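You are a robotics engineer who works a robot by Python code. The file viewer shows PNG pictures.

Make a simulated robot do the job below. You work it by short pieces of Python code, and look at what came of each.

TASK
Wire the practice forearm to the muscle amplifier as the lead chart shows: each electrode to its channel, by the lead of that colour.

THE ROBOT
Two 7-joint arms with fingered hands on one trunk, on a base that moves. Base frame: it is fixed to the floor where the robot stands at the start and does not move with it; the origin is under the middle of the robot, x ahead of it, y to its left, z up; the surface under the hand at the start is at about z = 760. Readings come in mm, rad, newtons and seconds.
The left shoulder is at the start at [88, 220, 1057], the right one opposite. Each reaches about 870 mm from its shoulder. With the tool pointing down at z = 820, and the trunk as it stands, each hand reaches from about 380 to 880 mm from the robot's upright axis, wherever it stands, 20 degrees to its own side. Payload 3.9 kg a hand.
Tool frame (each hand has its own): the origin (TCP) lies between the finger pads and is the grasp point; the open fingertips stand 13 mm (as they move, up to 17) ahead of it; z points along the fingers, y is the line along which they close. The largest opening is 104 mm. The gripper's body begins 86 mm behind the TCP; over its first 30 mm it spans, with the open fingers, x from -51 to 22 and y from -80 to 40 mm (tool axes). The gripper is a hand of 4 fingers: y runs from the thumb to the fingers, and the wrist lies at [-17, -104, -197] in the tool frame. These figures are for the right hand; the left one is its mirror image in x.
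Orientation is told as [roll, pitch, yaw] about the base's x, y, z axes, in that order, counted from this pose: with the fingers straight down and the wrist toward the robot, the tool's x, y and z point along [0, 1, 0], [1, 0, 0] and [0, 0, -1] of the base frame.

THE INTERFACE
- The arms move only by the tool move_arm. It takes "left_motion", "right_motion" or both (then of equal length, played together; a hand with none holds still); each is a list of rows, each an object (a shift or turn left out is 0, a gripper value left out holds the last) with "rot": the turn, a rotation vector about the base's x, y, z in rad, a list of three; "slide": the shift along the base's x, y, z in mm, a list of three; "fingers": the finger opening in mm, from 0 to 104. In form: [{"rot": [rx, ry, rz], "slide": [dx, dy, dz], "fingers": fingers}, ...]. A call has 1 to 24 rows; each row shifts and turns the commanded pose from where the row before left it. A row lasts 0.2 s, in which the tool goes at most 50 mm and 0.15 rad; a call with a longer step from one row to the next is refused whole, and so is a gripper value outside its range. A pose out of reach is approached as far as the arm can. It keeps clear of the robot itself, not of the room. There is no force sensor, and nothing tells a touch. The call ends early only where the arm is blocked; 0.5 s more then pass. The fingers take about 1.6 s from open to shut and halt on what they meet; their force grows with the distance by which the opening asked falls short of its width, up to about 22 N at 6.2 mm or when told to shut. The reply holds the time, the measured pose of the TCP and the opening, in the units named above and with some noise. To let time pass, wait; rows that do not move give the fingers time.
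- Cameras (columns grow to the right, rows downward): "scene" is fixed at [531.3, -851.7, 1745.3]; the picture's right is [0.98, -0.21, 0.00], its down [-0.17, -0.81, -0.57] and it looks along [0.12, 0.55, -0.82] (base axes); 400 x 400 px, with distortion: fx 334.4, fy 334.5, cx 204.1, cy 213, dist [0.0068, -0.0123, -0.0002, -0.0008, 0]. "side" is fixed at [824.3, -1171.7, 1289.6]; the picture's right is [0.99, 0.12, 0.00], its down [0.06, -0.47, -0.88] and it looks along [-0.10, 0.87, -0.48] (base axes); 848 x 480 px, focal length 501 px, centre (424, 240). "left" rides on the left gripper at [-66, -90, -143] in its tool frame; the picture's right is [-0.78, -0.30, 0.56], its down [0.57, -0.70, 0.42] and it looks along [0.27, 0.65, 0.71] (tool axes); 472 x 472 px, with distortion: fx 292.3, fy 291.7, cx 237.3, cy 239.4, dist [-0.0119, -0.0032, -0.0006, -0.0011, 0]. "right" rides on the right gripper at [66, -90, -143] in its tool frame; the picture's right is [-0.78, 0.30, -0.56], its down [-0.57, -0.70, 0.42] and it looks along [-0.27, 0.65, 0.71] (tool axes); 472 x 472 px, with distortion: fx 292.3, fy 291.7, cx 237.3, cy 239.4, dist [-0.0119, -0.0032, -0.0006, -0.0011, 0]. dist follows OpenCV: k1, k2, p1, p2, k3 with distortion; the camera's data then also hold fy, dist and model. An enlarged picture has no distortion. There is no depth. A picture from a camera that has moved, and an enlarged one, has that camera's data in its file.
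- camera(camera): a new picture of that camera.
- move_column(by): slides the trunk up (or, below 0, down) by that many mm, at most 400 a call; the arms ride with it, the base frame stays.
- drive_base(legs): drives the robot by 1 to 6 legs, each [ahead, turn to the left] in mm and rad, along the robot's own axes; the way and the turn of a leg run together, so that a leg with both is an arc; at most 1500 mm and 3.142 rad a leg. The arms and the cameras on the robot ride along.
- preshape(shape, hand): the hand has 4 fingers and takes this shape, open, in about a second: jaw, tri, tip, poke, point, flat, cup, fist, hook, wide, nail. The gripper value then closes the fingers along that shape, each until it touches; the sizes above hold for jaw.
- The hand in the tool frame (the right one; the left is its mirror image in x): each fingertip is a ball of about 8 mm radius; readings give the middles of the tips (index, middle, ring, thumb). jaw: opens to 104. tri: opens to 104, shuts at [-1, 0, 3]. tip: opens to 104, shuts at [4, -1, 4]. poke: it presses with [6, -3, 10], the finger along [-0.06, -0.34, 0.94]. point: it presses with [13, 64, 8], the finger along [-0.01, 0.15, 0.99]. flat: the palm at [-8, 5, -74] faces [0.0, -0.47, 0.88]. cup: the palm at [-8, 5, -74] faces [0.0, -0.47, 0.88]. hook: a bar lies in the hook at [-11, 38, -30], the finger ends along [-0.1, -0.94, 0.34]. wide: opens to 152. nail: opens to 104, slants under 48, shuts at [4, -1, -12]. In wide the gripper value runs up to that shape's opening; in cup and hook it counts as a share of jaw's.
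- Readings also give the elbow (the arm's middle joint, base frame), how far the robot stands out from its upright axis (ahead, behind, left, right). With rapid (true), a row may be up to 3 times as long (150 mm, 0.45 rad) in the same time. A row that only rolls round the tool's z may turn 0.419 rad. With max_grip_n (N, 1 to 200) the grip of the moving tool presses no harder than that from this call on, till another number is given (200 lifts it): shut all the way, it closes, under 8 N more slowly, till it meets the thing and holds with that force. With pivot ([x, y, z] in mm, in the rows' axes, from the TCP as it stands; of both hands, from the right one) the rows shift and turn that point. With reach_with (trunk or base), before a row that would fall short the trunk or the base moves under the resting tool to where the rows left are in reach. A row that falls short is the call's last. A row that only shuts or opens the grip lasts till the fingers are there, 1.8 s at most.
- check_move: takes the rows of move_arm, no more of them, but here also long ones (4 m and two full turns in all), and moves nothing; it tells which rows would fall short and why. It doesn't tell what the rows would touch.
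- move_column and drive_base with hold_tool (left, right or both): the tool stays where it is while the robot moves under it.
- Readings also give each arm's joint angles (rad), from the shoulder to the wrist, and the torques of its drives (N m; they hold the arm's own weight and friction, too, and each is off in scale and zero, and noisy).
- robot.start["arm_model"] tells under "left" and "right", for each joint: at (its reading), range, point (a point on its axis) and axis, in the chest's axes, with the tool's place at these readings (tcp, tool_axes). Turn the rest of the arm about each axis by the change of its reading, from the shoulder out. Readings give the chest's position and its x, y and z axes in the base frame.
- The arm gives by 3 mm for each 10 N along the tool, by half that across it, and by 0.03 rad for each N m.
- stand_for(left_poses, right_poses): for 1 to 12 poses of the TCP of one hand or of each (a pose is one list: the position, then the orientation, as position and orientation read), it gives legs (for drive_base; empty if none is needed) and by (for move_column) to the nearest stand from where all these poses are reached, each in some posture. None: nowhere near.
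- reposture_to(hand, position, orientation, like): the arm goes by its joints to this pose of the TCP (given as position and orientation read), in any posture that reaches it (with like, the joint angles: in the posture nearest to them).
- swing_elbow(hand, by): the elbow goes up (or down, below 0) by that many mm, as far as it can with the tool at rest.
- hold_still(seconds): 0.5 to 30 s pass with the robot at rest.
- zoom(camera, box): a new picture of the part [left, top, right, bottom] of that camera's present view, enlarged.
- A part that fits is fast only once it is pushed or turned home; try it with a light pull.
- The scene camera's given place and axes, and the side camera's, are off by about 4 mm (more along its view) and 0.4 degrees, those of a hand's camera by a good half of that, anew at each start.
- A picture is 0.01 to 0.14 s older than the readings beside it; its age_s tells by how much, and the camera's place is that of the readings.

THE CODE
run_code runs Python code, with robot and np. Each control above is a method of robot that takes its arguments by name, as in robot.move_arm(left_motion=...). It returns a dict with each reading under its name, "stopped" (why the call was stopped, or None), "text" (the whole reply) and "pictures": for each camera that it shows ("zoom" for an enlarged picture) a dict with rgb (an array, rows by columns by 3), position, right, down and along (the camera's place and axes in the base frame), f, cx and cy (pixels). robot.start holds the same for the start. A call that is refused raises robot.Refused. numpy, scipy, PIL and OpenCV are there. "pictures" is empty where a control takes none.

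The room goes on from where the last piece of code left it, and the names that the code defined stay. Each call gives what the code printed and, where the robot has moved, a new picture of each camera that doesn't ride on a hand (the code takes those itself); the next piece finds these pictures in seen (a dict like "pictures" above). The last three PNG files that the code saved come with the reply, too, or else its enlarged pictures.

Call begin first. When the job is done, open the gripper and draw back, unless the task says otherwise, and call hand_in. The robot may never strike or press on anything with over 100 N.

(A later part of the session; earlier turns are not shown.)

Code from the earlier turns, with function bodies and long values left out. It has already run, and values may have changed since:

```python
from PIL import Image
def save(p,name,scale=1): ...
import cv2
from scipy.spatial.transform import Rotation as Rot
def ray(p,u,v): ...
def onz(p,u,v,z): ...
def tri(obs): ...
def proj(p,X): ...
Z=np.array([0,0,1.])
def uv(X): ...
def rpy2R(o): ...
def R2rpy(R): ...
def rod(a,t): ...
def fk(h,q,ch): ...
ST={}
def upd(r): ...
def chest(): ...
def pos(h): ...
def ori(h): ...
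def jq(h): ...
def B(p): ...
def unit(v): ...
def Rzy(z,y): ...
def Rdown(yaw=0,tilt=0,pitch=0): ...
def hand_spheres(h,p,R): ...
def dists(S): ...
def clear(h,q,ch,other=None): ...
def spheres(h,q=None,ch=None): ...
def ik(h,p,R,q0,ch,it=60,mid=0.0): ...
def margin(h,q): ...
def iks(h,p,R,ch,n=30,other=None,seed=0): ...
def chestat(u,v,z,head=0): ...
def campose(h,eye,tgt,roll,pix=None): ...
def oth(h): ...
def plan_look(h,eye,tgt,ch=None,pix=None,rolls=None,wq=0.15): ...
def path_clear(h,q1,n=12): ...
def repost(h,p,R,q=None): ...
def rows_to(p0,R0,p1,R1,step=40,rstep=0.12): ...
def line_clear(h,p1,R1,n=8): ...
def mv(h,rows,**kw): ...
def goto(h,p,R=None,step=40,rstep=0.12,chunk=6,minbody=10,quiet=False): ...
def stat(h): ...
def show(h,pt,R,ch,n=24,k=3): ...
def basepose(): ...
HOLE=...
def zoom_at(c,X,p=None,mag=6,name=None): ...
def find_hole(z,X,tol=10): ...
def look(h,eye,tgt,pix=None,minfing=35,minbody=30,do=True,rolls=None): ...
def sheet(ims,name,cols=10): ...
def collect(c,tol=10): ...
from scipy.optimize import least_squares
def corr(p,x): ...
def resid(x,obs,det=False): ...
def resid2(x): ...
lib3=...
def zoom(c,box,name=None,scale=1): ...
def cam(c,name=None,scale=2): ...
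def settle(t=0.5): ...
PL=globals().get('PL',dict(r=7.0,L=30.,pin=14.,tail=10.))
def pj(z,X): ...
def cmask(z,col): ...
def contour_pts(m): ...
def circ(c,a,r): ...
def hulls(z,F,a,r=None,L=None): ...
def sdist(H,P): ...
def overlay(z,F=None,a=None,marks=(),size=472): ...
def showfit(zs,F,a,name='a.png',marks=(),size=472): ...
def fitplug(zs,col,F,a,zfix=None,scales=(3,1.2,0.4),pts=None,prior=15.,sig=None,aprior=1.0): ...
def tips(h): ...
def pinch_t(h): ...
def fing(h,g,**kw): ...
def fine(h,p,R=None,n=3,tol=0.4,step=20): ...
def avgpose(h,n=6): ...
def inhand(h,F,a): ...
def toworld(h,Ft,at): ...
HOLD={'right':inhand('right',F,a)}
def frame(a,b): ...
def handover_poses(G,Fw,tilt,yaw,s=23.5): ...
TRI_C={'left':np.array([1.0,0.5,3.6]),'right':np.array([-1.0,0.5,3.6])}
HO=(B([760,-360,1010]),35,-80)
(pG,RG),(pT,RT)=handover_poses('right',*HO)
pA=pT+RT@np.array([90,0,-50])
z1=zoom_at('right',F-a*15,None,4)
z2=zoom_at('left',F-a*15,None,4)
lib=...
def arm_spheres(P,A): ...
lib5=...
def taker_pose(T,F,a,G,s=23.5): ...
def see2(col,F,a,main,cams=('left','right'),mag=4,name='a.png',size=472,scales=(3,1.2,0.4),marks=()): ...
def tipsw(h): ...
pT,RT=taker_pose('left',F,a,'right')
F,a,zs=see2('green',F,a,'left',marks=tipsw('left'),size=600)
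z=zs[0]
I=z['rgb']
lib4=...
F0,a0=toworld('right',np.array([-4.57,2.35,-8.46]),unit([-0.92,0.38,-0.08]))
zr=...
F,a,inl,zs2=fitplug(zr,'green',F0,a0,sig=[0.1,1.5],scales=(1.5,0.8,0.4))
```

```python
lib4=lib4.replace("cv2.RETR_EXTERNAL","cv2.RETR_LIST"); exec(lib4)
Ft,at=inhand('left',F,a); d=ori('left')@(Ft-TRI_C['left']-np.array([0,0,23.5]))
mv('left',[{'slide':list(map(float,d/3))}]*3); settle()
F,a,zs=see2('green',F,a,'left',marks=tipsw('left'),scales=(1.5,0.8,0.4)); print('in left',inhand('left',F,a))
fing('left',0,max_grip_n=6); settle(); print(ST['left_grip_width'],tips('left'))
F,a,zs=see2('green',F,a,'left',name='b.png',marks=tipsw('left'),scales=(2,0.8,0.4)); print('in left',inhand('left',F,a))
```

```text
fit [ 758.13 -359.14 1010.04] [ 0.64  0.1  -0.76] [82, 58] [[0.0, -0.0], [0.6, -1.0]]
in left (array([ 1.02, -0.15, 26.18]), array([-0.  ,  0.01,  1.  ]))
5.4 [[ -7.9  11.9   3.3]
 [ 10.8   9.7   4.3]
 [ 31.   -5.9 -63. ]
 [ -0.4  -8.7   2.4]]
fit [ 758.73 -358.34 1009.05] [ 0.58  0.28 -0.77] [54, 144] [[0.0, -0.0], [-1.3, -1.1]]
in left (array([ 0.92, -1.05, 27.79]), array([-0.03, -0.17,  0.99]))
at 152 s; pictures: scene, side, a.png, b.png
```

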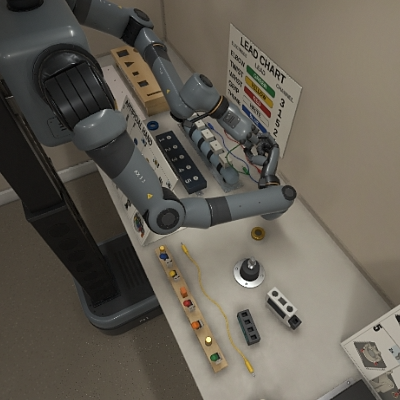

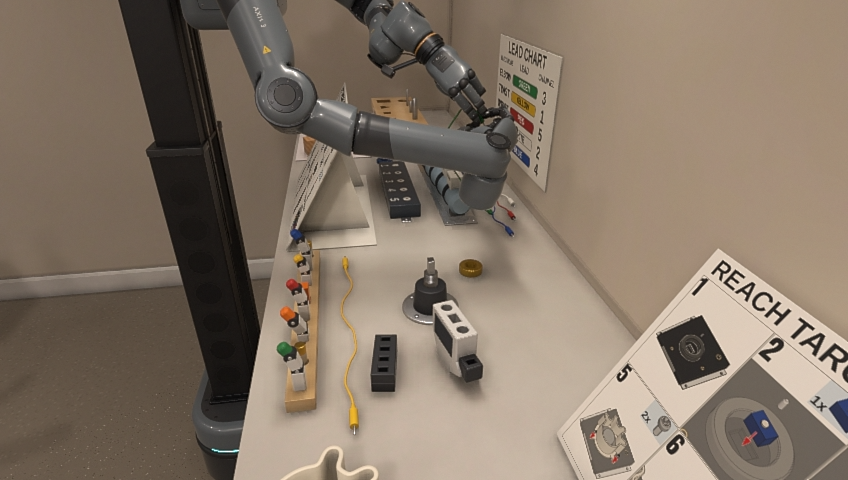

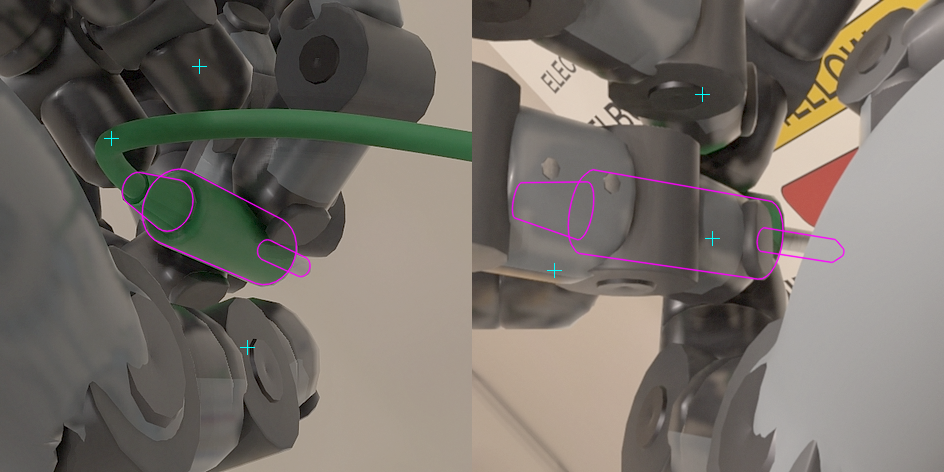

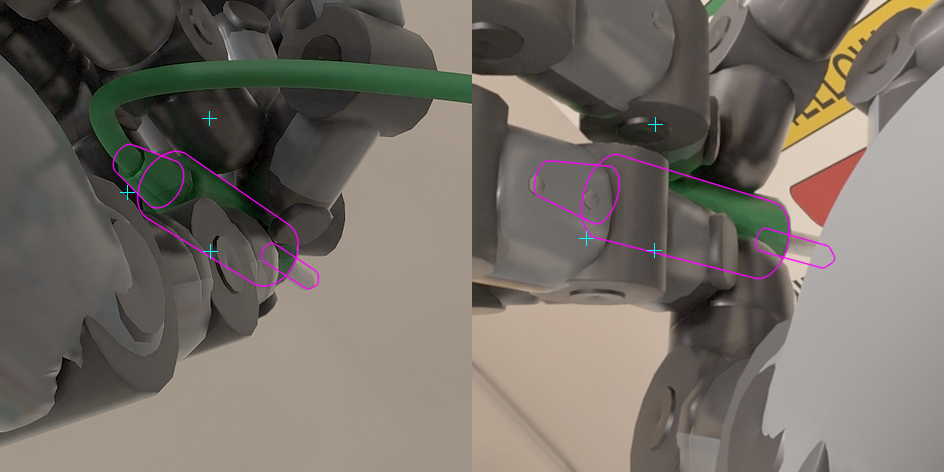

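```python
fing('right',34); settle(); print(ST['left_grip_width'],tips('left').ravel())
aw=ori('left')[:,2]
goto('right',pos('right')+aw*22,step=8,quiet=True); goto('right',pos('right')+aw*15-ori('right')[:,2]*50,step=15); settle()
F,a,zs=see2('green',F,a,'left',cams=('left','right','side'),marks=tipsw('left')); print('in left',inhand('left',F,a)); print(ST['left_grip_width'],tips('left').ravel())
```

```text
5.1 [ -7.9  11.9   3.3  11.1   8.2   3.8  30.2  -4.9 -61.4  -1.1 -10.    2.8]
right uvz [ 787.34 -396.5   983.1 ] z [-0.22  0.97  0.07] y [0.93 0.19 0.31] q [ 0.52  0.44  0.08  0.51  2.23 -1.62 -0.66] grip 35.8 {'body': ('spindle', 49), 'fing': ('wall', 77), 'other': 106}
fit [ 759.33 -356.51 1012.48] [ 0.6   0.38 -0.7 ] [31, 213, 124] [[-0.0, -0.0], [-0.2, 0.0], [-0.1, 1.7]]
in left (array([ 3.83, -2.56, 25.38]), array([ 0.05, -0.27,  0.96]))
6.0 [ -8.4  11.1   2.5  10.8   8.8   3.2  29.9  -3.9 -64.   -0.2 -10.4   2.3]
at 157 s; pictures: scene, side, a.png
```

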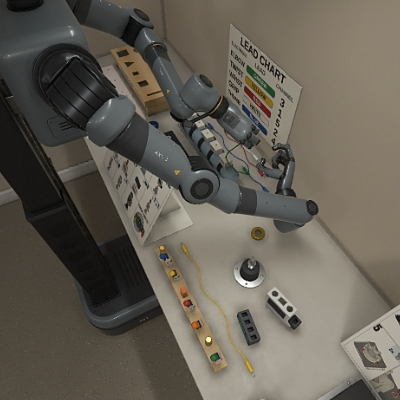

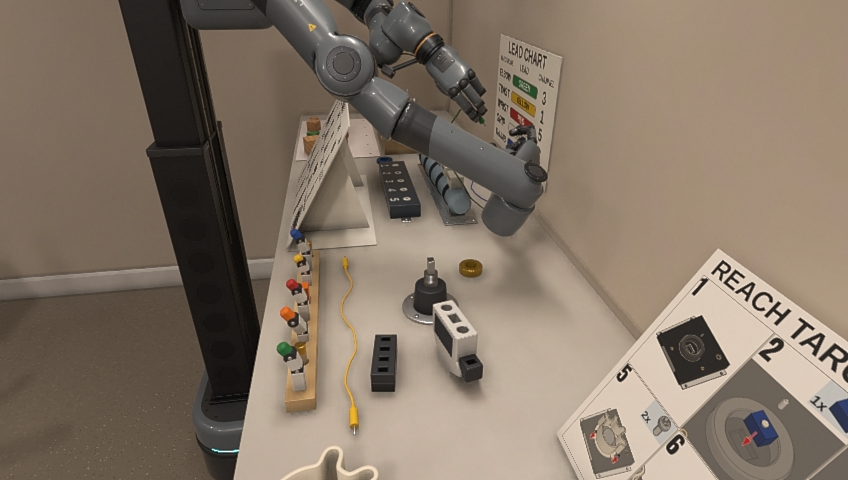

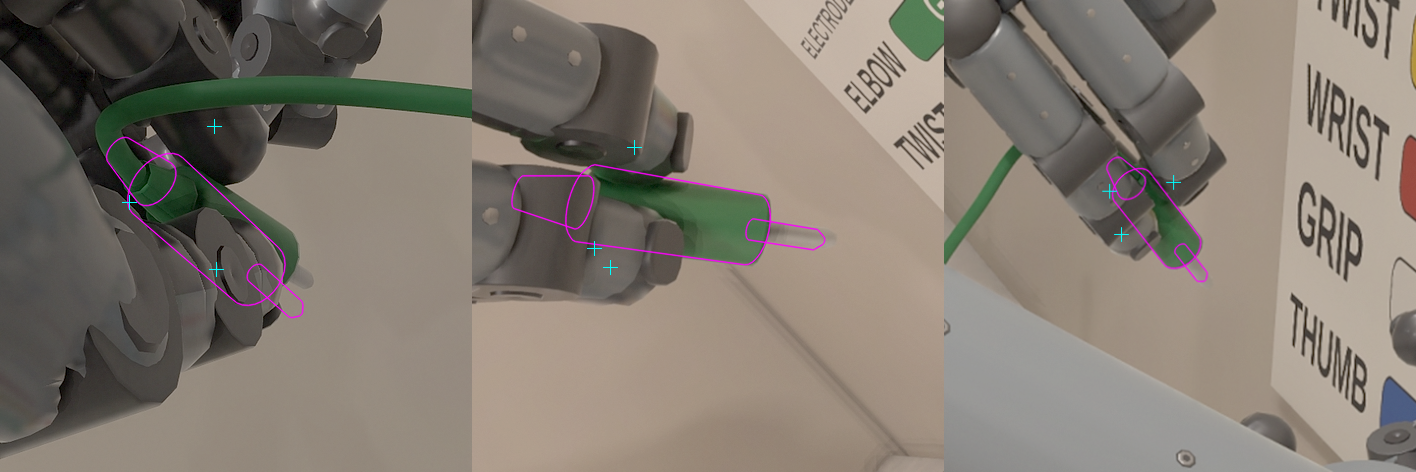

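```python
lib4+=r'''
def contour_w(z,col):
    m=cmask(z,col); P=contour_pts(m)
    if len(P)==0: return P,np.zeros(0,bool)
    mb=cv2.GaussianBlur(m.astype(np.float32),(0,0),2.5); gx=cv2.Sobel(mb,cv2.CV_32F,1,0); gy=cv2.Sobel(mb,cv2.CV_32F,0,1)
    ix=P.astype(int); N=-np.c_[gx[ix[:,1],ix[:,0]],gy[ix[:,1],ix[:,0]]]; N/=np.linalg.norm(N,axis=1,keepdims=True)+1e-9
    H,W=m.shape; Q=np.round(P+N*6).astype(int); I=cv2.GaussianBlur(z['rgb'].astype(np.float32),(0,0),1.2)[np.clip(Q[:,1],0,H-1),np.clip(Q[:,0],0,W-1)]
    return P,(I.max(1)>75)&((I[:,0]-I[:,2])/(I[:,0]+1)>0.12)
def fitplug(zs,col,F,a,zfix=None,scales=(3,1.2,0.4),prior=15.,sig=None,aprior=1.0,tipobs=(),cw=None):
    "returns F,a,inliers,zs shifted by per-view offsets"
    CW=cw or [contour_w(z,col) for z in zs]; CW=[(P[::max(1,len(P)//500)],w[::max(1,len(P)//500)]) for P,w in CW]; n=len(zs)
    sig=np.array(sig if sig is not None else [0.7]*n); F=np.array(F,float); a=unit(a); F0=F.copy(); a0=a.copy(); off=np.zeros((n,2))
    S=[np.linalg.norm(F-z['position'])/z['f'] for z in zs]
    for sc in scales:
        e1=unit(np.cross(a,[0.3,0.5,0.81])); e2=np.cross(a,e1); M=F-a*PL['L']/2
        def un(x):
            aa=unit(a+e1*x[3]/15+e2*x[4]/15); return M+x[:3]+aa*PL['L']/2,aa,x[5:].reshape(n,2)
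        def f(x,Q):
            FF,aa,of=un(x); o=[]
            for z,(P,w),d,s in zip(zs,Q,of,S):
                h=hulls(z,FF,aa); P=P-d/s
                o.append((np.minimum(sdist(h[0],P),sdist(h[1],P))+0.3)*s if len(P) else np.zeros(0))
            return o
        x0=np.r_[np.zeros(5),off.ravel()]; e=f(x0,CW); Q=[(P[np.abs(ee)<3*sc],w[np.abs(ee)<3*sc]) for (P,w),ee in zip(CW,e)]
        def g(x):
            FF,aa,of=un(x); r=[]
            for o,(P,w),s in zip(f(x,Q),Q,S):
                wt=np.where(w,1,np.where(o>0,0.8,0.3 if sc<1 else 0.12))
                r.append(wt*np.sign(o)*np.sqrt(np.log1p((o/sc*2)**2))*np.sqrt(100/max(len(o),60)))
            ex=[(FF-F0)/prior,(aa-a0)/aprior,(of/sig[:,None]).ravel()]
            for i,u,v in tipobs: ex.append(((pj(zs[i],FF+aa*(PL['pin']-1.75))-[u,v])*S[i]+of[i])*25)
            if zfix is not None: ex.append([(FF[2]-zfix)*5,aa[2]*100])
            return np.concatenate(r+ex)
        s_=least_squares(g,x0+1e-3,x_scale=1.0,max_nfev=25); e=f(s_.x,CW); F,a,off=un(s_.x)
    inl=[int((np.abs(x)<0.35).sum()) for x in e]
    return F,a,inl,[dict(z,cx=z['cx']+d[0]/s,cy=z['cy']+d[1]/s,off=d,raw=z) for z,d,s in zip(zs,off,S)]
'''
exec(lib4)
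def unshift(z,F): s=np.linalg.norm(F-z['position'])/z['f']; return dict(z,cx=z['cx']-z['off'][0]/s,cy=z['cy']-z['off'][1]/s)
zr=[unshift(z,F) for z in zs]
F0,a0=toworld('left',np.array([1,0,27.]),np.array([0,0,1.]))
F,a,inl,zs2=fitplug(zr,'green',F0,a0,sig=[0.1,1,1]); print(inl,[z['off'] for z in zs2],inhand('left',F,a))
showfit(zs2,F,a); HOLD['left']=inhand('left',F,a)
p1=B([740,-560,1000]); print(line_clear('right',p1,Rdown(45,0,0))); goto('right',B([760,-470,1000])); goto('right',p1,Rdown(45))
```

```text
[87, 188, 112] [array([ 0.05, -0.05]), array([-0.75, -2.33]), array([ 0.89, -0.84])] (array([ 1.26, -1.06, 26.48]), array([ 0.01, -0.12,  0.99]))
{'ok': True, 'mg': 0.49, 'body': ('spindle', 65), 'fing': ('wall', 79), 'other': 113}
right uvz [ 759.3  -469.37  999.8 ] z [-0.22  0.97  0.07] y [0.93 0.19 0.3 ] q [ 0.44  0.55  0.14  0.57  2.27 -1.72 -0.58] grip 35.8 {'body': ('spindle', 26), 'fing': ('wall', 107), 'other': 148}
right uvz [ 741.38 -560.81  997.  ] z [-0.  0. -1.] y [ 0.71  0.71 -0.  ] q [-0.03  1.12 -0.1   1.87  1.44 -1.02 -0.58] grip 35.8 {'body': ('wall', 143), 'fing': ('wall', 132), 'other': 134}
at 162 s; pictures: scene, side, a.png
```

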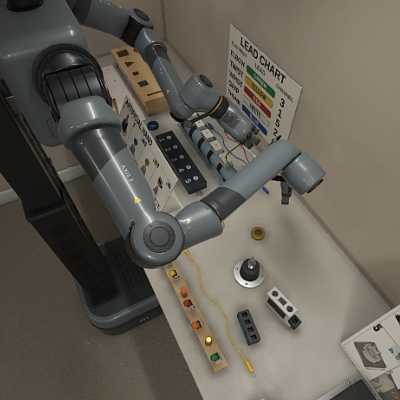

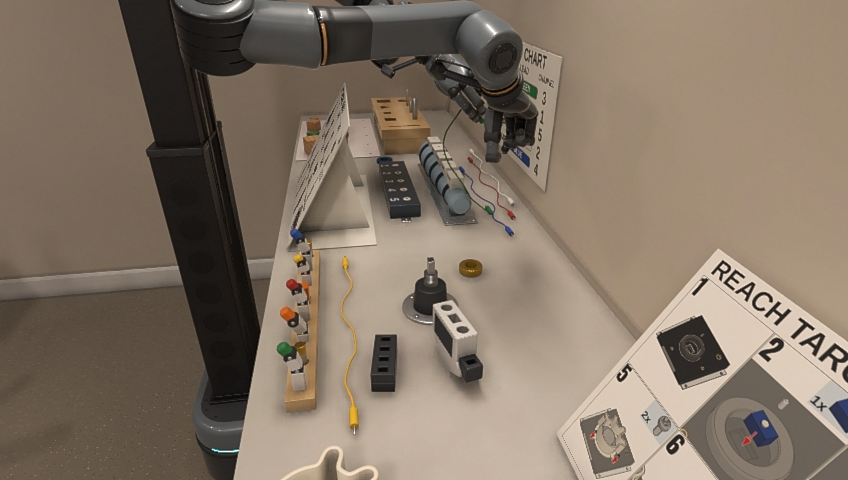

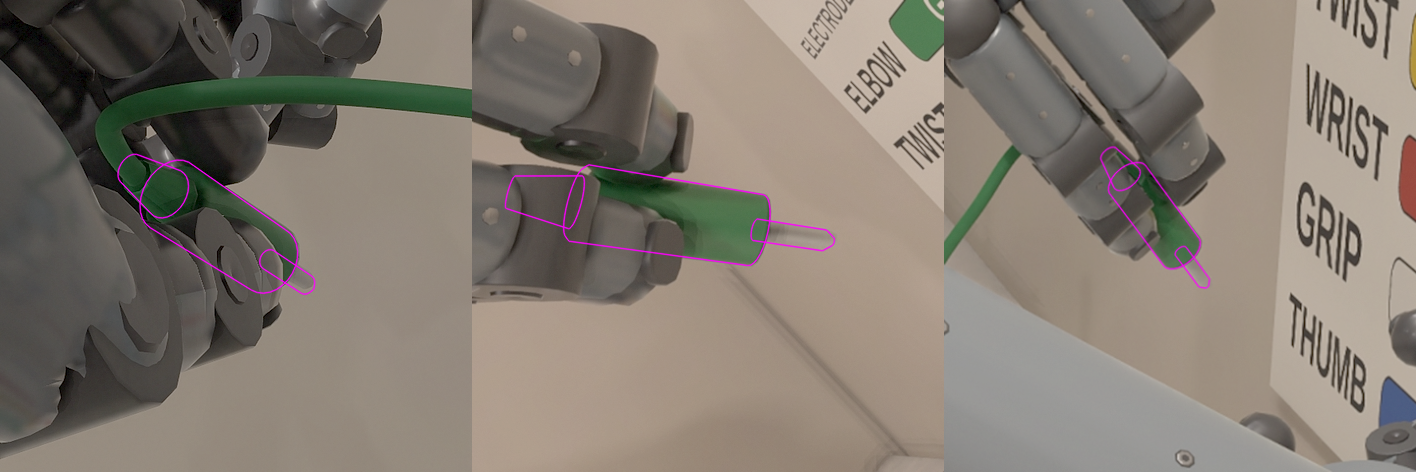

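```python
fing('left',0,max_grip_n=14); settle(); print(ST['left_grip_width'],tips('left').ravel())
p1=B([800,-300,1120]); R1=Rdown(-60,15); print(line_clear('left',p1,R1)); goto('left',p1,R1,step=15)
ims=[zoom('side',[380,0,620,270])['rgb'][:,200:650]]
p1=B([800,-300,1200]); print(line_clear('left',p1,R1)); goto('left',p1,R1,step=10)
for i in range(3): ims.append(zoom('side',[380,0,620,270])['rgb'][:,200:650]); settle(0.7)
Image.fromarray(np.hstack(ims)).save('b.png')
F,a=toworld('left',*HOLD['left']); F,a,zs=see2('green',F,a,'left',cams=('left','side'),scales=(1.5,.8,.4)); print('in left',inhand('left',F,a))
```

```text
3.8 [ -8.1  11.3   4.4  10.9   7.6   2.7  29.9  -3.9 -64.   -0.5  -9.6   2.8]
{'ok': True, 'mg': 0.7, 'body': ('sign', 97), 'fing': ('wall', 83), 'other': 138}
left uvz [ 801.48 -299.81 1120.6 ] z [ 0.22  0.12 -0.97] y [ 0.5  -0.87  0.  ] q [ 1.06  0.46 -1.09  1.8   0.72 -1.19  0.34] grip 3.9 {'body': ('wall', 101), 'fing': ('wall', 83), 'other': 231}
{'ok': True, 'mg': 0.68, 'body': ('wall', 99), 'fing': ('wall', 81), 'other': 235}
left uvz [ 799.84 -300.79 1200.4 ] z [ 0.22  0.13 -0.97] y [ 0.5  -0.87  0.  ] q [ 1.18  0.47 -0.98  1.83  0.84 -1.33  0.33] grip 3.9 {'body': ('wall', 101), 'fing': ('wall', 84), 'other': 256}
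fit [ 803.05 -293.83 1180.04] [ 0.12  0.28 -0.95] [75, 6] [[0.0, 0.0], [1.0, -1.1]]
in left (array([-0.18, -3.25, 20.72]), array([-0.01, -0.18,  0.98]))
at 172 s; pictures: scene, side, b.png, a.png
```

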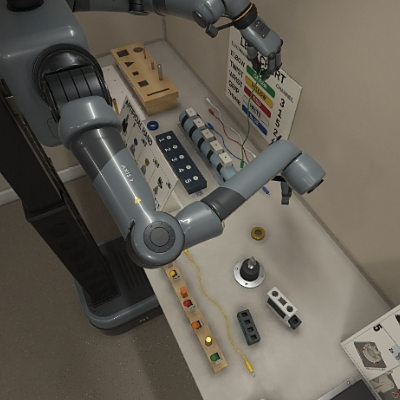

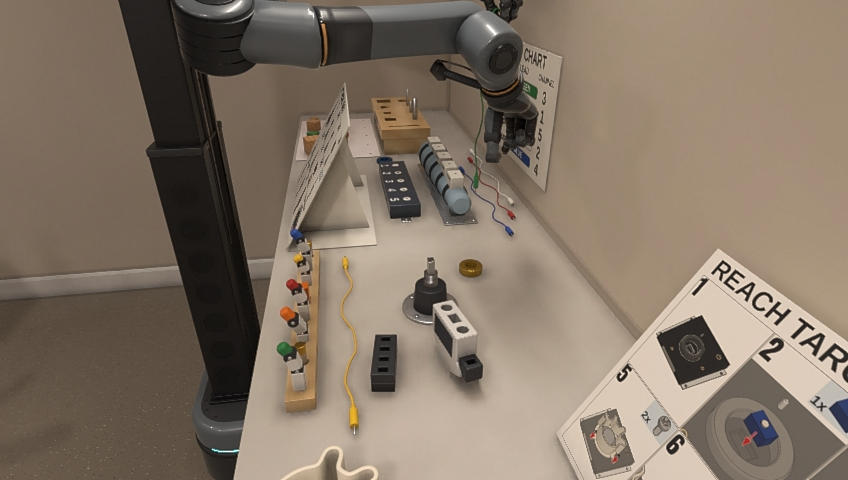

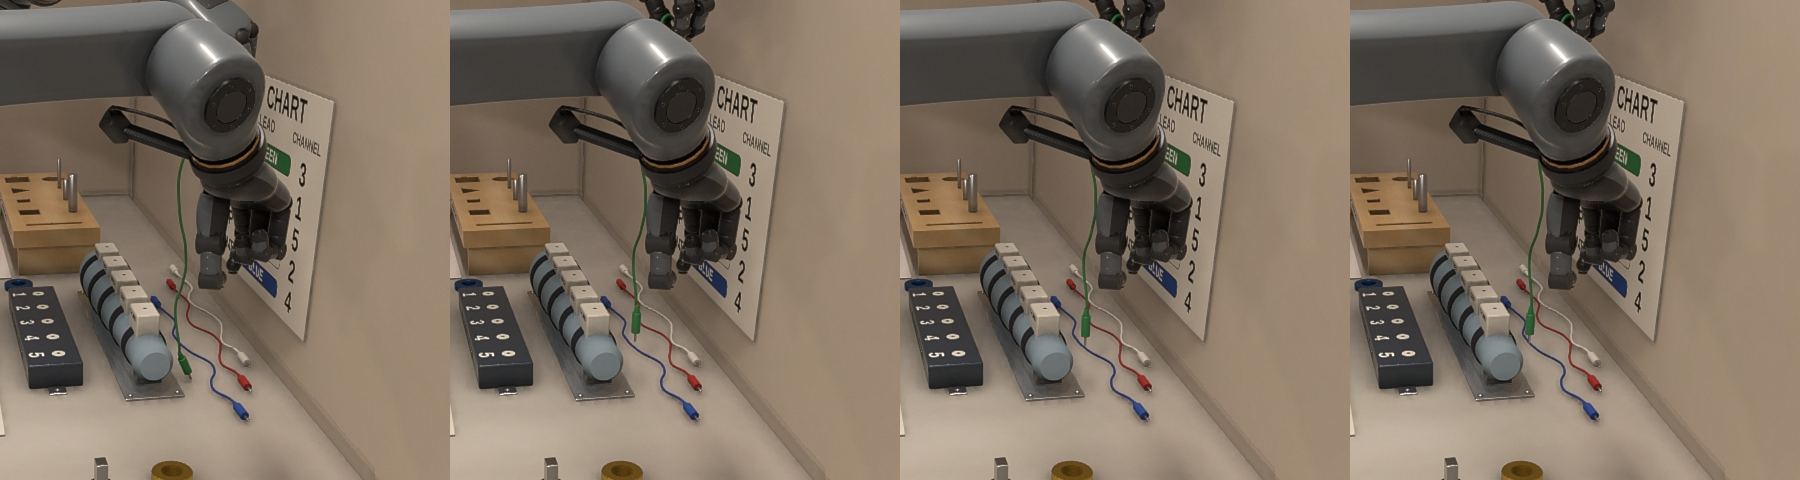

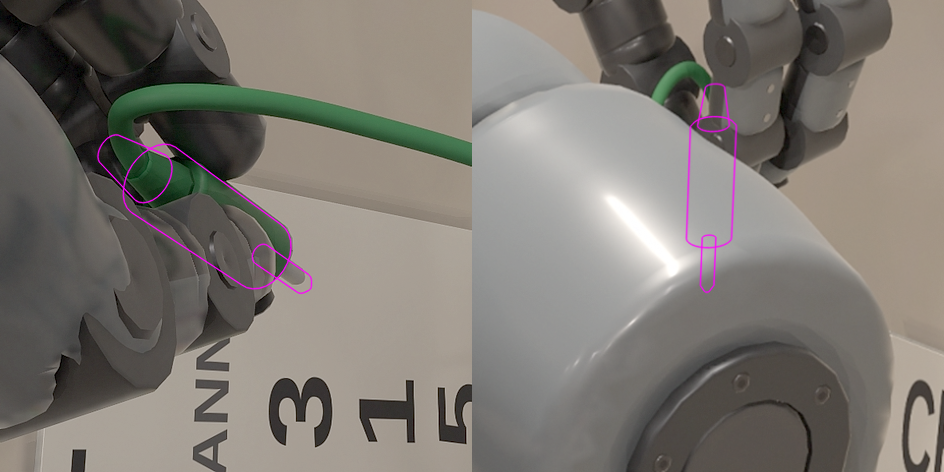

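```python
p1=B([780,-390,1215]); print(line_clear('left',p1,R1)); goto('left',p1,R1,step=6,chunk=24)
upd(robot.preshape(shape='tri',hand='right')); fing('right',34)
Rr=Rdown(15,15); print(uv(Rr[:,2]),uv(Rr[:,0]))
p2=B([750,-500,880]); print(line_clear('right',p2,Rr)); goto('right',p2,Rr); settle(4)
Image.fromarray(np.hstack([cam('left')['rgb'],cam('right')['rgb']])).save('c.png'); zoom('side',[400,60,620,280],'b.png')
```

```text
{'ok': True, 'mg': 0.63, 'body': ('wall', 103), 'fing': ('wall', 85), 'other': 174}
left uvz [ 779.48 -391.31 1215.4 ] z [ 0.22  0.13 -0.97] y [ 0.5  -0.87 -0.  ] q [ 1.33  0.24 -1.05  1.63  0.82 -1.34  0.43] grip 3.9 {'body': ('wall', 121), 'fing': ('wall', 103), 'other': 174}
[-0.07  0.25 -0.97] [-0.25  0.93  0.26]
{'ok': True, 'mg': 0.66, 'body': ('spindle', 127), 'fing': ('ring', 94), 'other': 155}
right uvz [ 751.85 -500.74  882.3 ] z [-0.07  0.25 -0.97] y [ 0.97  0.26 -0.01] q [-0.03  0.84 -0.3   1.72  1.04 -0.78  0.01] grip 34.4 {'body': ('wall', 132), 'fing': ('ring', 98), 'other': 172}
at 184 s; pictures: scene, side, c.png, b.png
```

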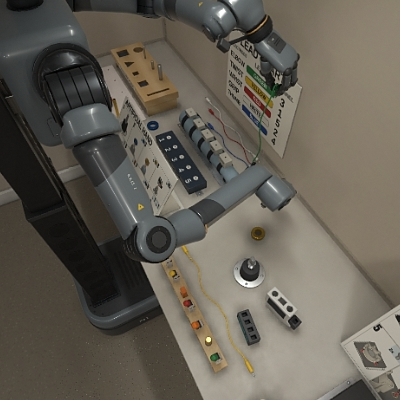

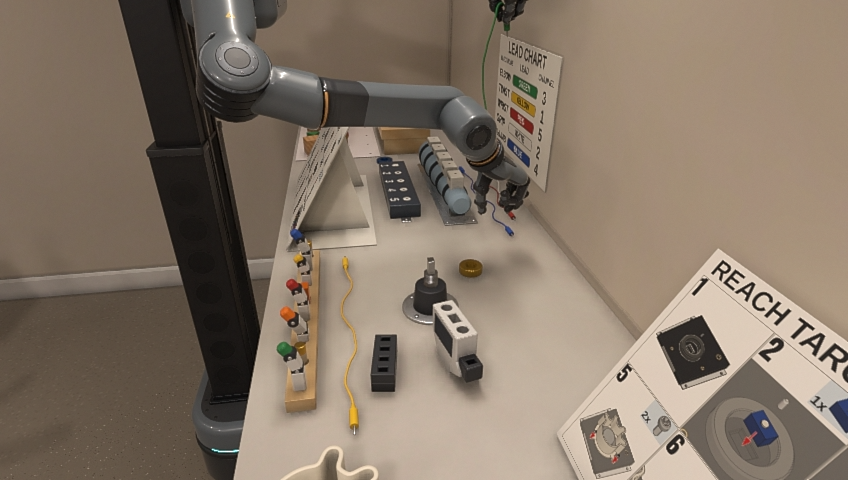

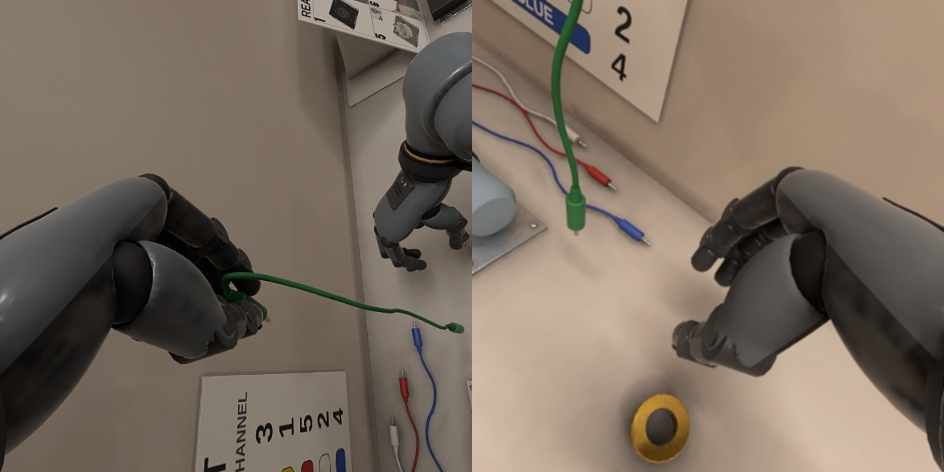

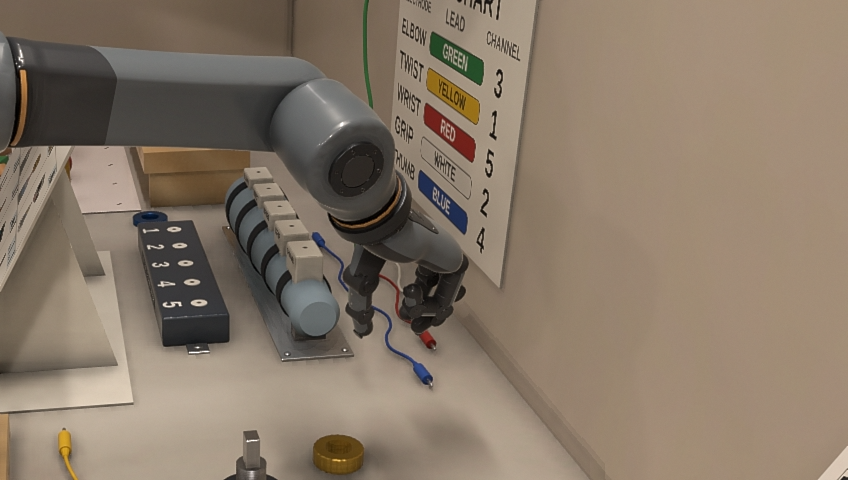

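```python
pl=cam('left'); pr=cam('right')
X,e=tri([(pl,457,328),(pr,576-472,212)]); print(uv(X),e)
F2,a2=X-Z*14,-Z
for i in range(5):
    zs=[zoom_at('right',F2-a2*10,pr,4),zoom_at('left',F2-a2*10,pl,6)]
    F2,a2,inl,zs=fitplug(zs,'green',F2,a2,sig=[.1,1.5]); print(ST['clock'],uv(F2),uv(a2),inl,zs[1]['off'])
    mv('right',[{}])
showfit(zs,F2,a2)
```

```text
[ 745.9  -399.37  873.68] [0.99, 0.99]
184.4 [ 749.14 -396.98  855.55] [ 0.01  0.01 -1.  ] [385, 160] [ 2.46 -3.01]
184.7 [ 749.05 -397.16  855.81] [ 0.01  0.01 -1.  ] [385, 160] [ 2.46 -2.82]
185.0 [ 749.05 -397.12  855.76] [ 0.01  0.01 -1.  ] [387, 158] [ 2.44 -2.85]
185.3 [ 749.04 -397.14  855.72] [ 0.01  0.01 -1.  ] [387, 156] [ 2.47 -2.82]
185.6 [ 749.02 -397.17  855.88] [ 0.01  0.01 -1.  ] [387, 158] [ 2.46 -2.74]
at 186 s; pictures: scene, side, a.png
```

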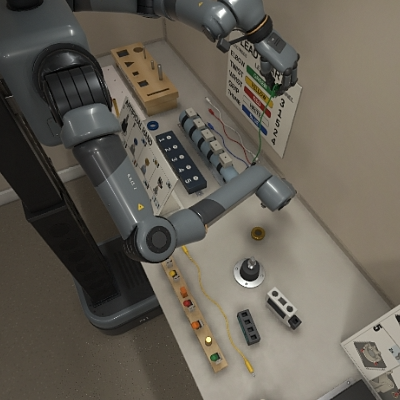

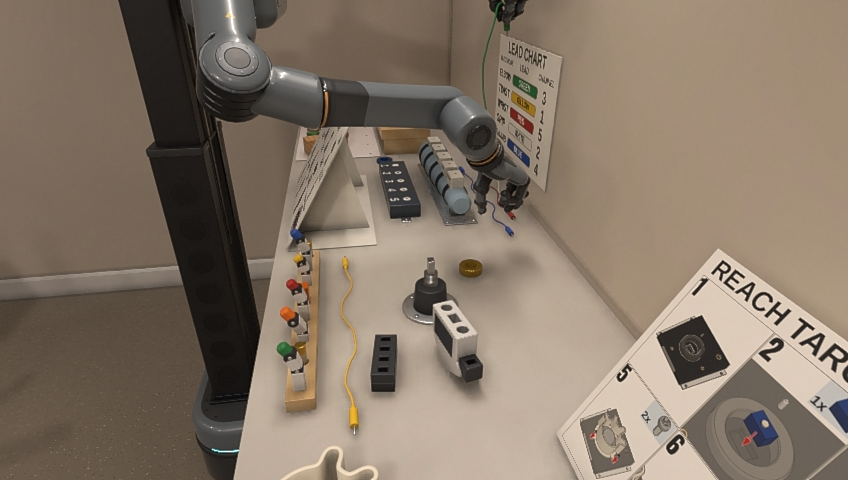

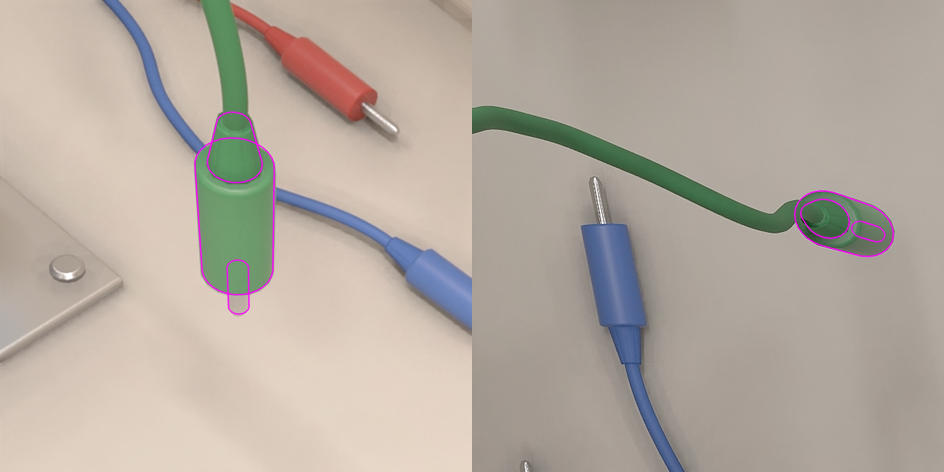

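```python
F2=F2+B([-1,-1,1]); pG=F2-a2*19.5-Rr@TRI_C['right']; side=unit(Rr[:,0]*[1,1,0])
goto('right',pG-side*30,Rr,step=20); settle(1)
F2,a2,zs=see2('green',F2,a2,'right',cams=('right','left'),marks=tipsw('right'),name='b.png')
pG=F2-a2*19.5-Rr@TRI_C['right']
goto('right',pG,Rr,step=8); settle(2)
F2,a2,zs=see2('green',F2,a2,'right',cams=('right','left','side'),marks=tipsw('right')); print(inhand('right',F2-a2*19.5,a2),tips('right').ravel())
```

```text
right uvz [ 753.59 -427.    880.2 ] z [-0.06  0.25 -0.97] y [0.97 0.26 0.  ] q [-0.01  0.72 -0.39  1.79  0.79 -0.79  0.2 ] grip 34.4 {'body': ('sign', 102), 'fing': ('forearm', 101), 'other': 146}
fit [ 748.44 -400.11  856.43] [-0.15 -0.03 -0.99] [221, 54] [[0.0, -0.0], [1.5, -0.7]]
right uvz [ 749.8  -398.82  880.3 ] z [-0.07  0.25 -0.96] y [ 0.96  0.27 -0.  ] q [-0.01  0.67 -0.43  1.81  0.72 -0.81  0.24] grip 34.4 {'body': ('sign', 83), 'fing': ('forearm', 76), 'other': 142}
fit [ 748.55 -400.34  854.93] [-0.01 -0.01 -1.  ] [256, 56, 285] [[-0.0, 0.0], [-1.7, -0.3], [-1.0, -2.8]]
(array([-2.02, -1.2 ,  5.44]), array([-0.27, -0.01,  0.96])) [  8.6  24.7   4.  -10.8  25.1   2.9 -30.1  -7.7 -53.5  -0.3 -25.8   2.5]
at 191 s; pictures: scene, side, b.png, a.png
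```

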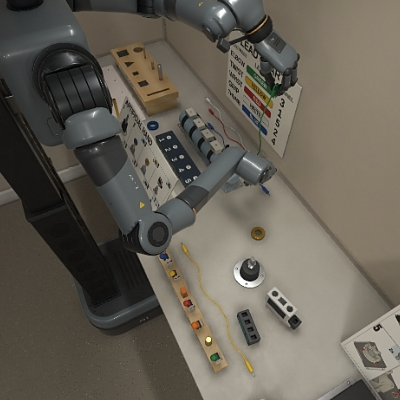

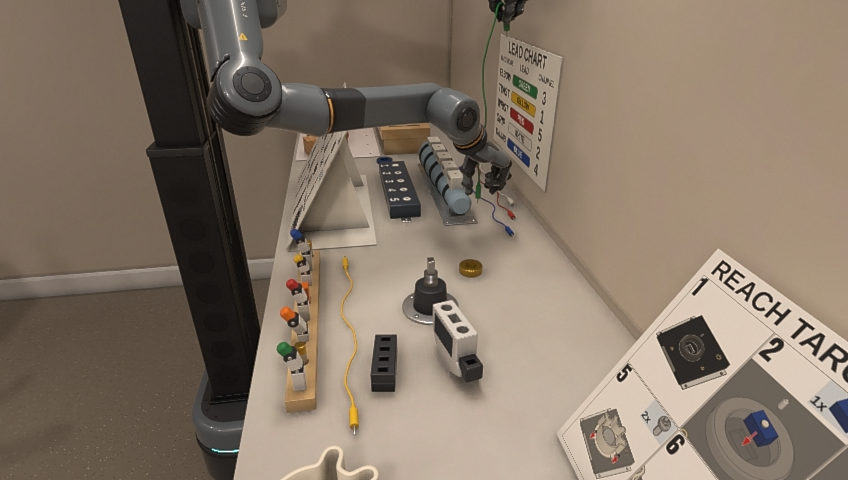

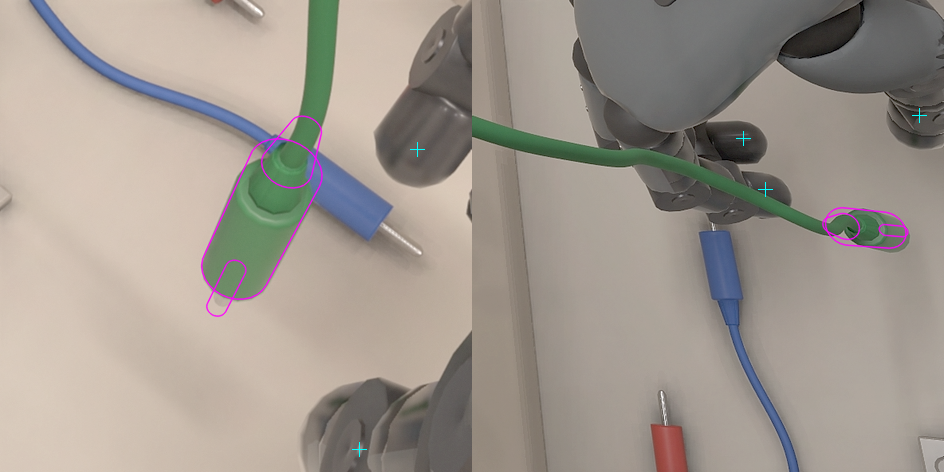

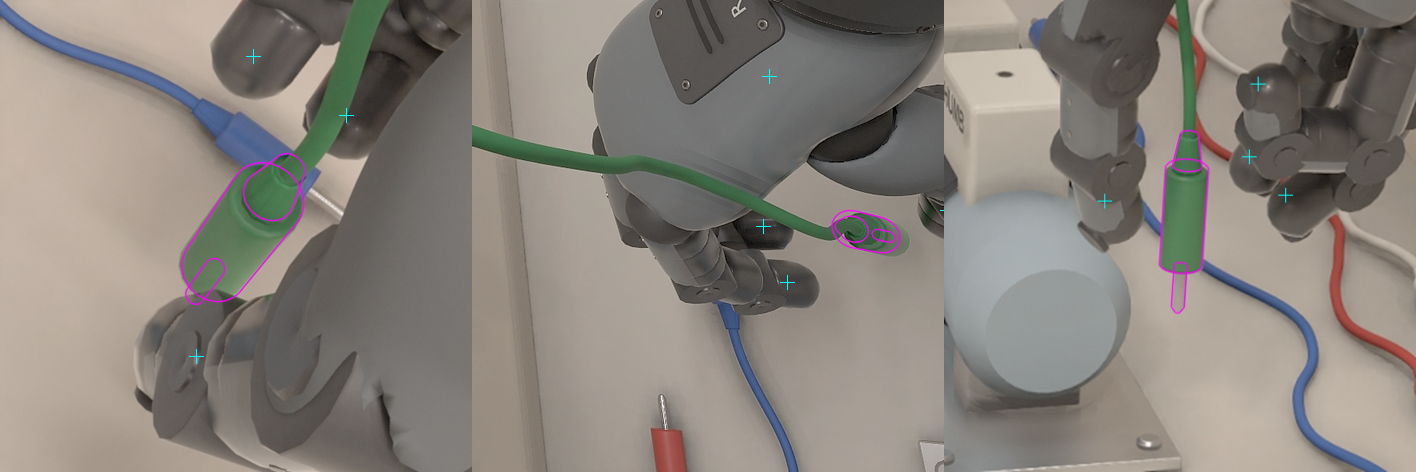

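```python
d=ori('right')@(inhand('right',F2-a2*19.5,a2)[0]-TRI_C['right']); mv('right',[{'slide':list(map(float,d))}]); settle()
fing('right',0,max_grip_n=6); settle(); print(ST['right_grip_width'],tips('right').ravel())
F2,a2,zs=see2('green',F2,a2,'right',cams=('right','side'),marks=tipsw('right'),size=600); print(inhand('right',F2,a2))
```

```text
3.3 [  7.2   8.6   3.7 -11.3   9.    3.8 -30.4  -6.5 -59.3  -1.1 -12.2   2.1]
fit [ 750.59 -400.13  859.49] [-0.08  0.07 -0.99] [77, 185] [[0.0, -0.0], [-1.2, 1.8]]
(array([-4.66,  1.46, 17.09]), array([-0.18, -0.06,  0.98]))
at 195 s; pictures: scene, side, a.png
```

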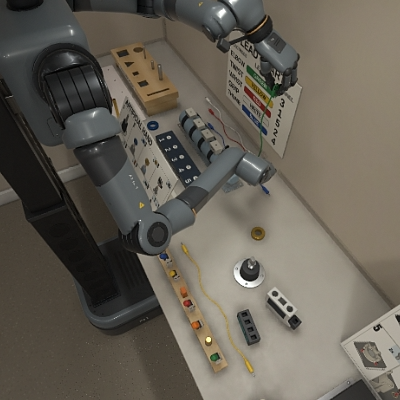

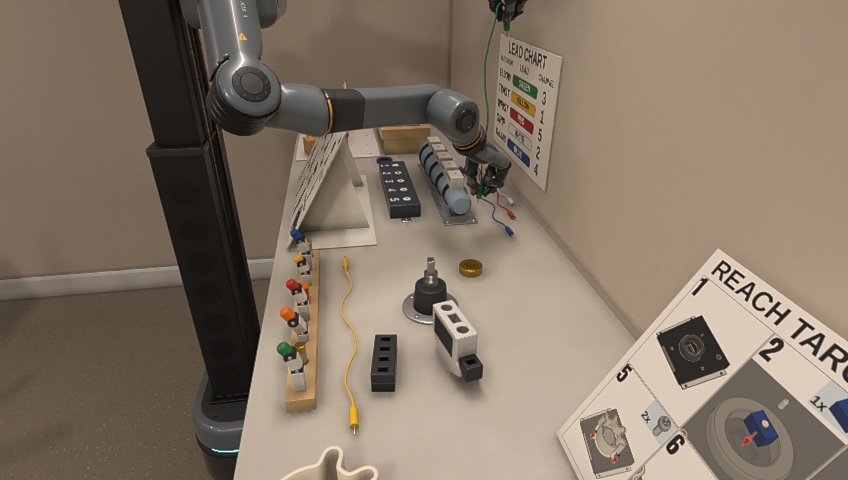

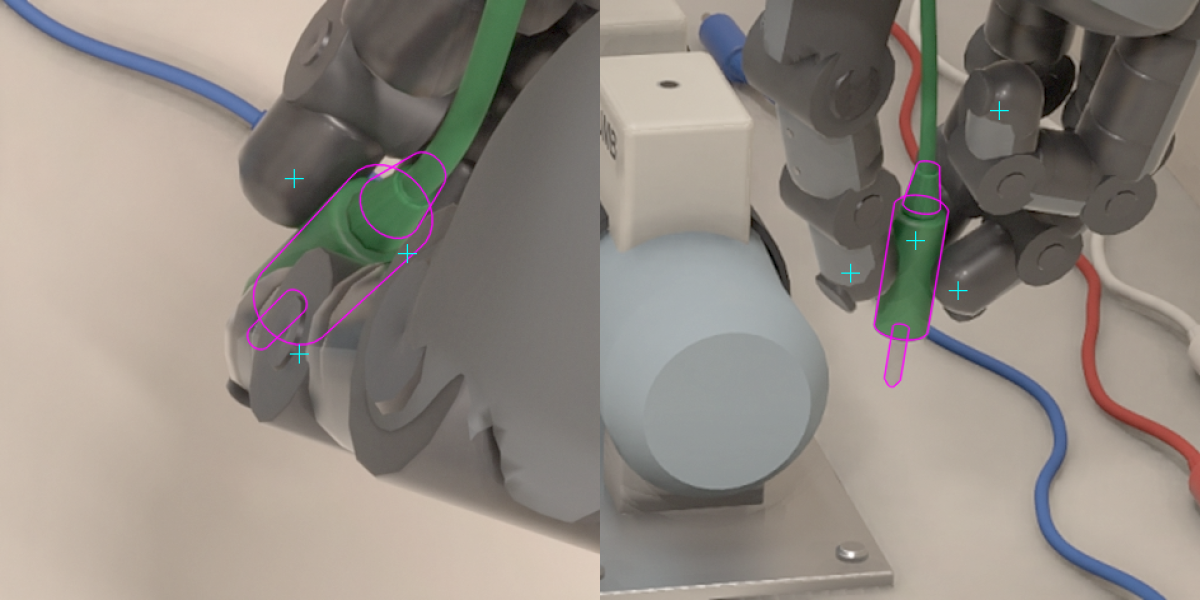

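```python
HOLD['right']=(np.array([-5.3,-1.5,21.]),unit([-0.2,-0.08,0.97]))
fing('right',0,max_grip_n=12)
lib5+=r'''
def goto2(pl,Rl,pr,Rr,step=20,rstep=0.08,chunk=6,minbody=10,minother=15,dry=False):
    tg={'left':(np.asarray(pl,float),Rl),'right':(np.asarray(pr,float),Rr)}
    def sim(f,n):
        q={h:jq(h) for h in tg}; o=[]
        for t in np.linspace(0,f,n+1)[1:]:
            ok=True
            for h,(p,R) in tg.items():
                rv=Rot.from_matrix(R@ori(h).T).as_rotvec(); q[h],k=ik(h,pos(h)+(p-pos(h))*t,Rot.from_rotvec(rv*t).as_matrix()@ori(h),q[h],chest()); ok&=k
            for h in tg: c=clear(h,q[h],chest(),spheres(oth(h),q[oth(h)])); c['mg']=margin(h,q[h]); c['ok']=ok; o.append(c)
        return dict(ok=all(c['ok'] for c in o),mg=round(min(c['mg'] for c in o),2),body=min((c['body'] for c in o),key=lambda x:x[1]),fing=min((c['fing'] for c in o),key=lambda x:x[1]),other=min(c['other'] for c in o))
    c=sim(1,8)
    if dry: return c
    if not c['ok'] or c['body'][1]<minbody or c['other']<minother: print('REFUSE',c); return False
    for k in range(30):
        n=max(len(rows_to(pos(h),ori(h),p,R,step,rstep)) for h,(p,R) in tg.items()); m=min(n,chunk); c=sim(m/n,3)
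        if c['body'][1]<minbody or c['other']<minother: print('HALT',c); return False
        mo={h+'_motion':[{'slide':list(map(float,(p-pos(h))/n)),'rot':list(map(float,Rot.from_matrix(R@ori(h).T).as_rotvec()/n))}]*m for h,(p,R) in tg.items()}
        r=upd(robot.move_arm(**mo))
        if r['stopped']: print('STOP',r['stopped']); return False
        if n<=chunk: break
    return True
def upright(h,yaw):
    "hand orientation that makes the held plug point straight down"
    R=Rdown(yaw); aw=R@HOLD[h][1]; ax=np.cross(aw,-Z); return Rot.from_rotvec(unit(ax)*np.arctan2(np.linalg.norm(ax),-aw[2])).as_matrix()@R if np.linalg.norm(ax)>1e-6 else R
def above(h,k,gap,yaw):
    R=upright(h,yaw); return B(HOLE[k])+Z*(gap+PL['pin'])-R@HOLD[h][0],R
'''
exec(lib5)
HOLD['left']=(np.array([1.2,-2,26.]),unit([0,-0.16,0.99]))
pl,Rl=above('left','ELBOW',25,-50); pr,Rr=above('right','3',90,70); pr=pr+B([20,-60,0])
ok=goto2(B([750,-250,1130]),Rdown(-55,5),B([720,-430,960]),Rdown(30,15))
ok=ok and goto2(B([731,-50,1030]),Rl,B([670,-300,980]),Rdown(55,15))
print(goto2(pl,Rl,pr,Rr,dry=True))
ok=ok and goto2(pl,Rl,pr,Rr); stat('left'); stat('right'); settle()
Image.fromarray(np.hstack([cam('left')['rgb'],cam('right')['rgb']])).save('c.png'); zoom('side',[350,60,520,230],'b.png')
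```

```text
{'ok': True, 'mg': 0.29, 'body': ('sign', 32), 'fing': ('elec', 48), 'other': 179}
left uvz [728.93  28.26 923.5 ] z [ 0.1  -0.13 -0.99] y [ 0.64 -0.75  0.17] q [ 0.26  1.25 -0.89  2.    1.13 -0.36 -0.16] grip 4.4 {'body': ('sign', 92), 'fing': ('elec', 48), 'other': 186}
right uvz [ 631.06 -182.09  921.8 ] z [-0.16  0.14 -0.98] y [0.35 0.94 0.08] q [ 0.22  0.64 -0.83  2.03  0.96 -0.99 -0.27] grip 3.2 {'body': ('sign', 32), 'fing': ('elec', 86), 'other': 177}
at 206 s; pictures: scene, side, c.png, b.png
```

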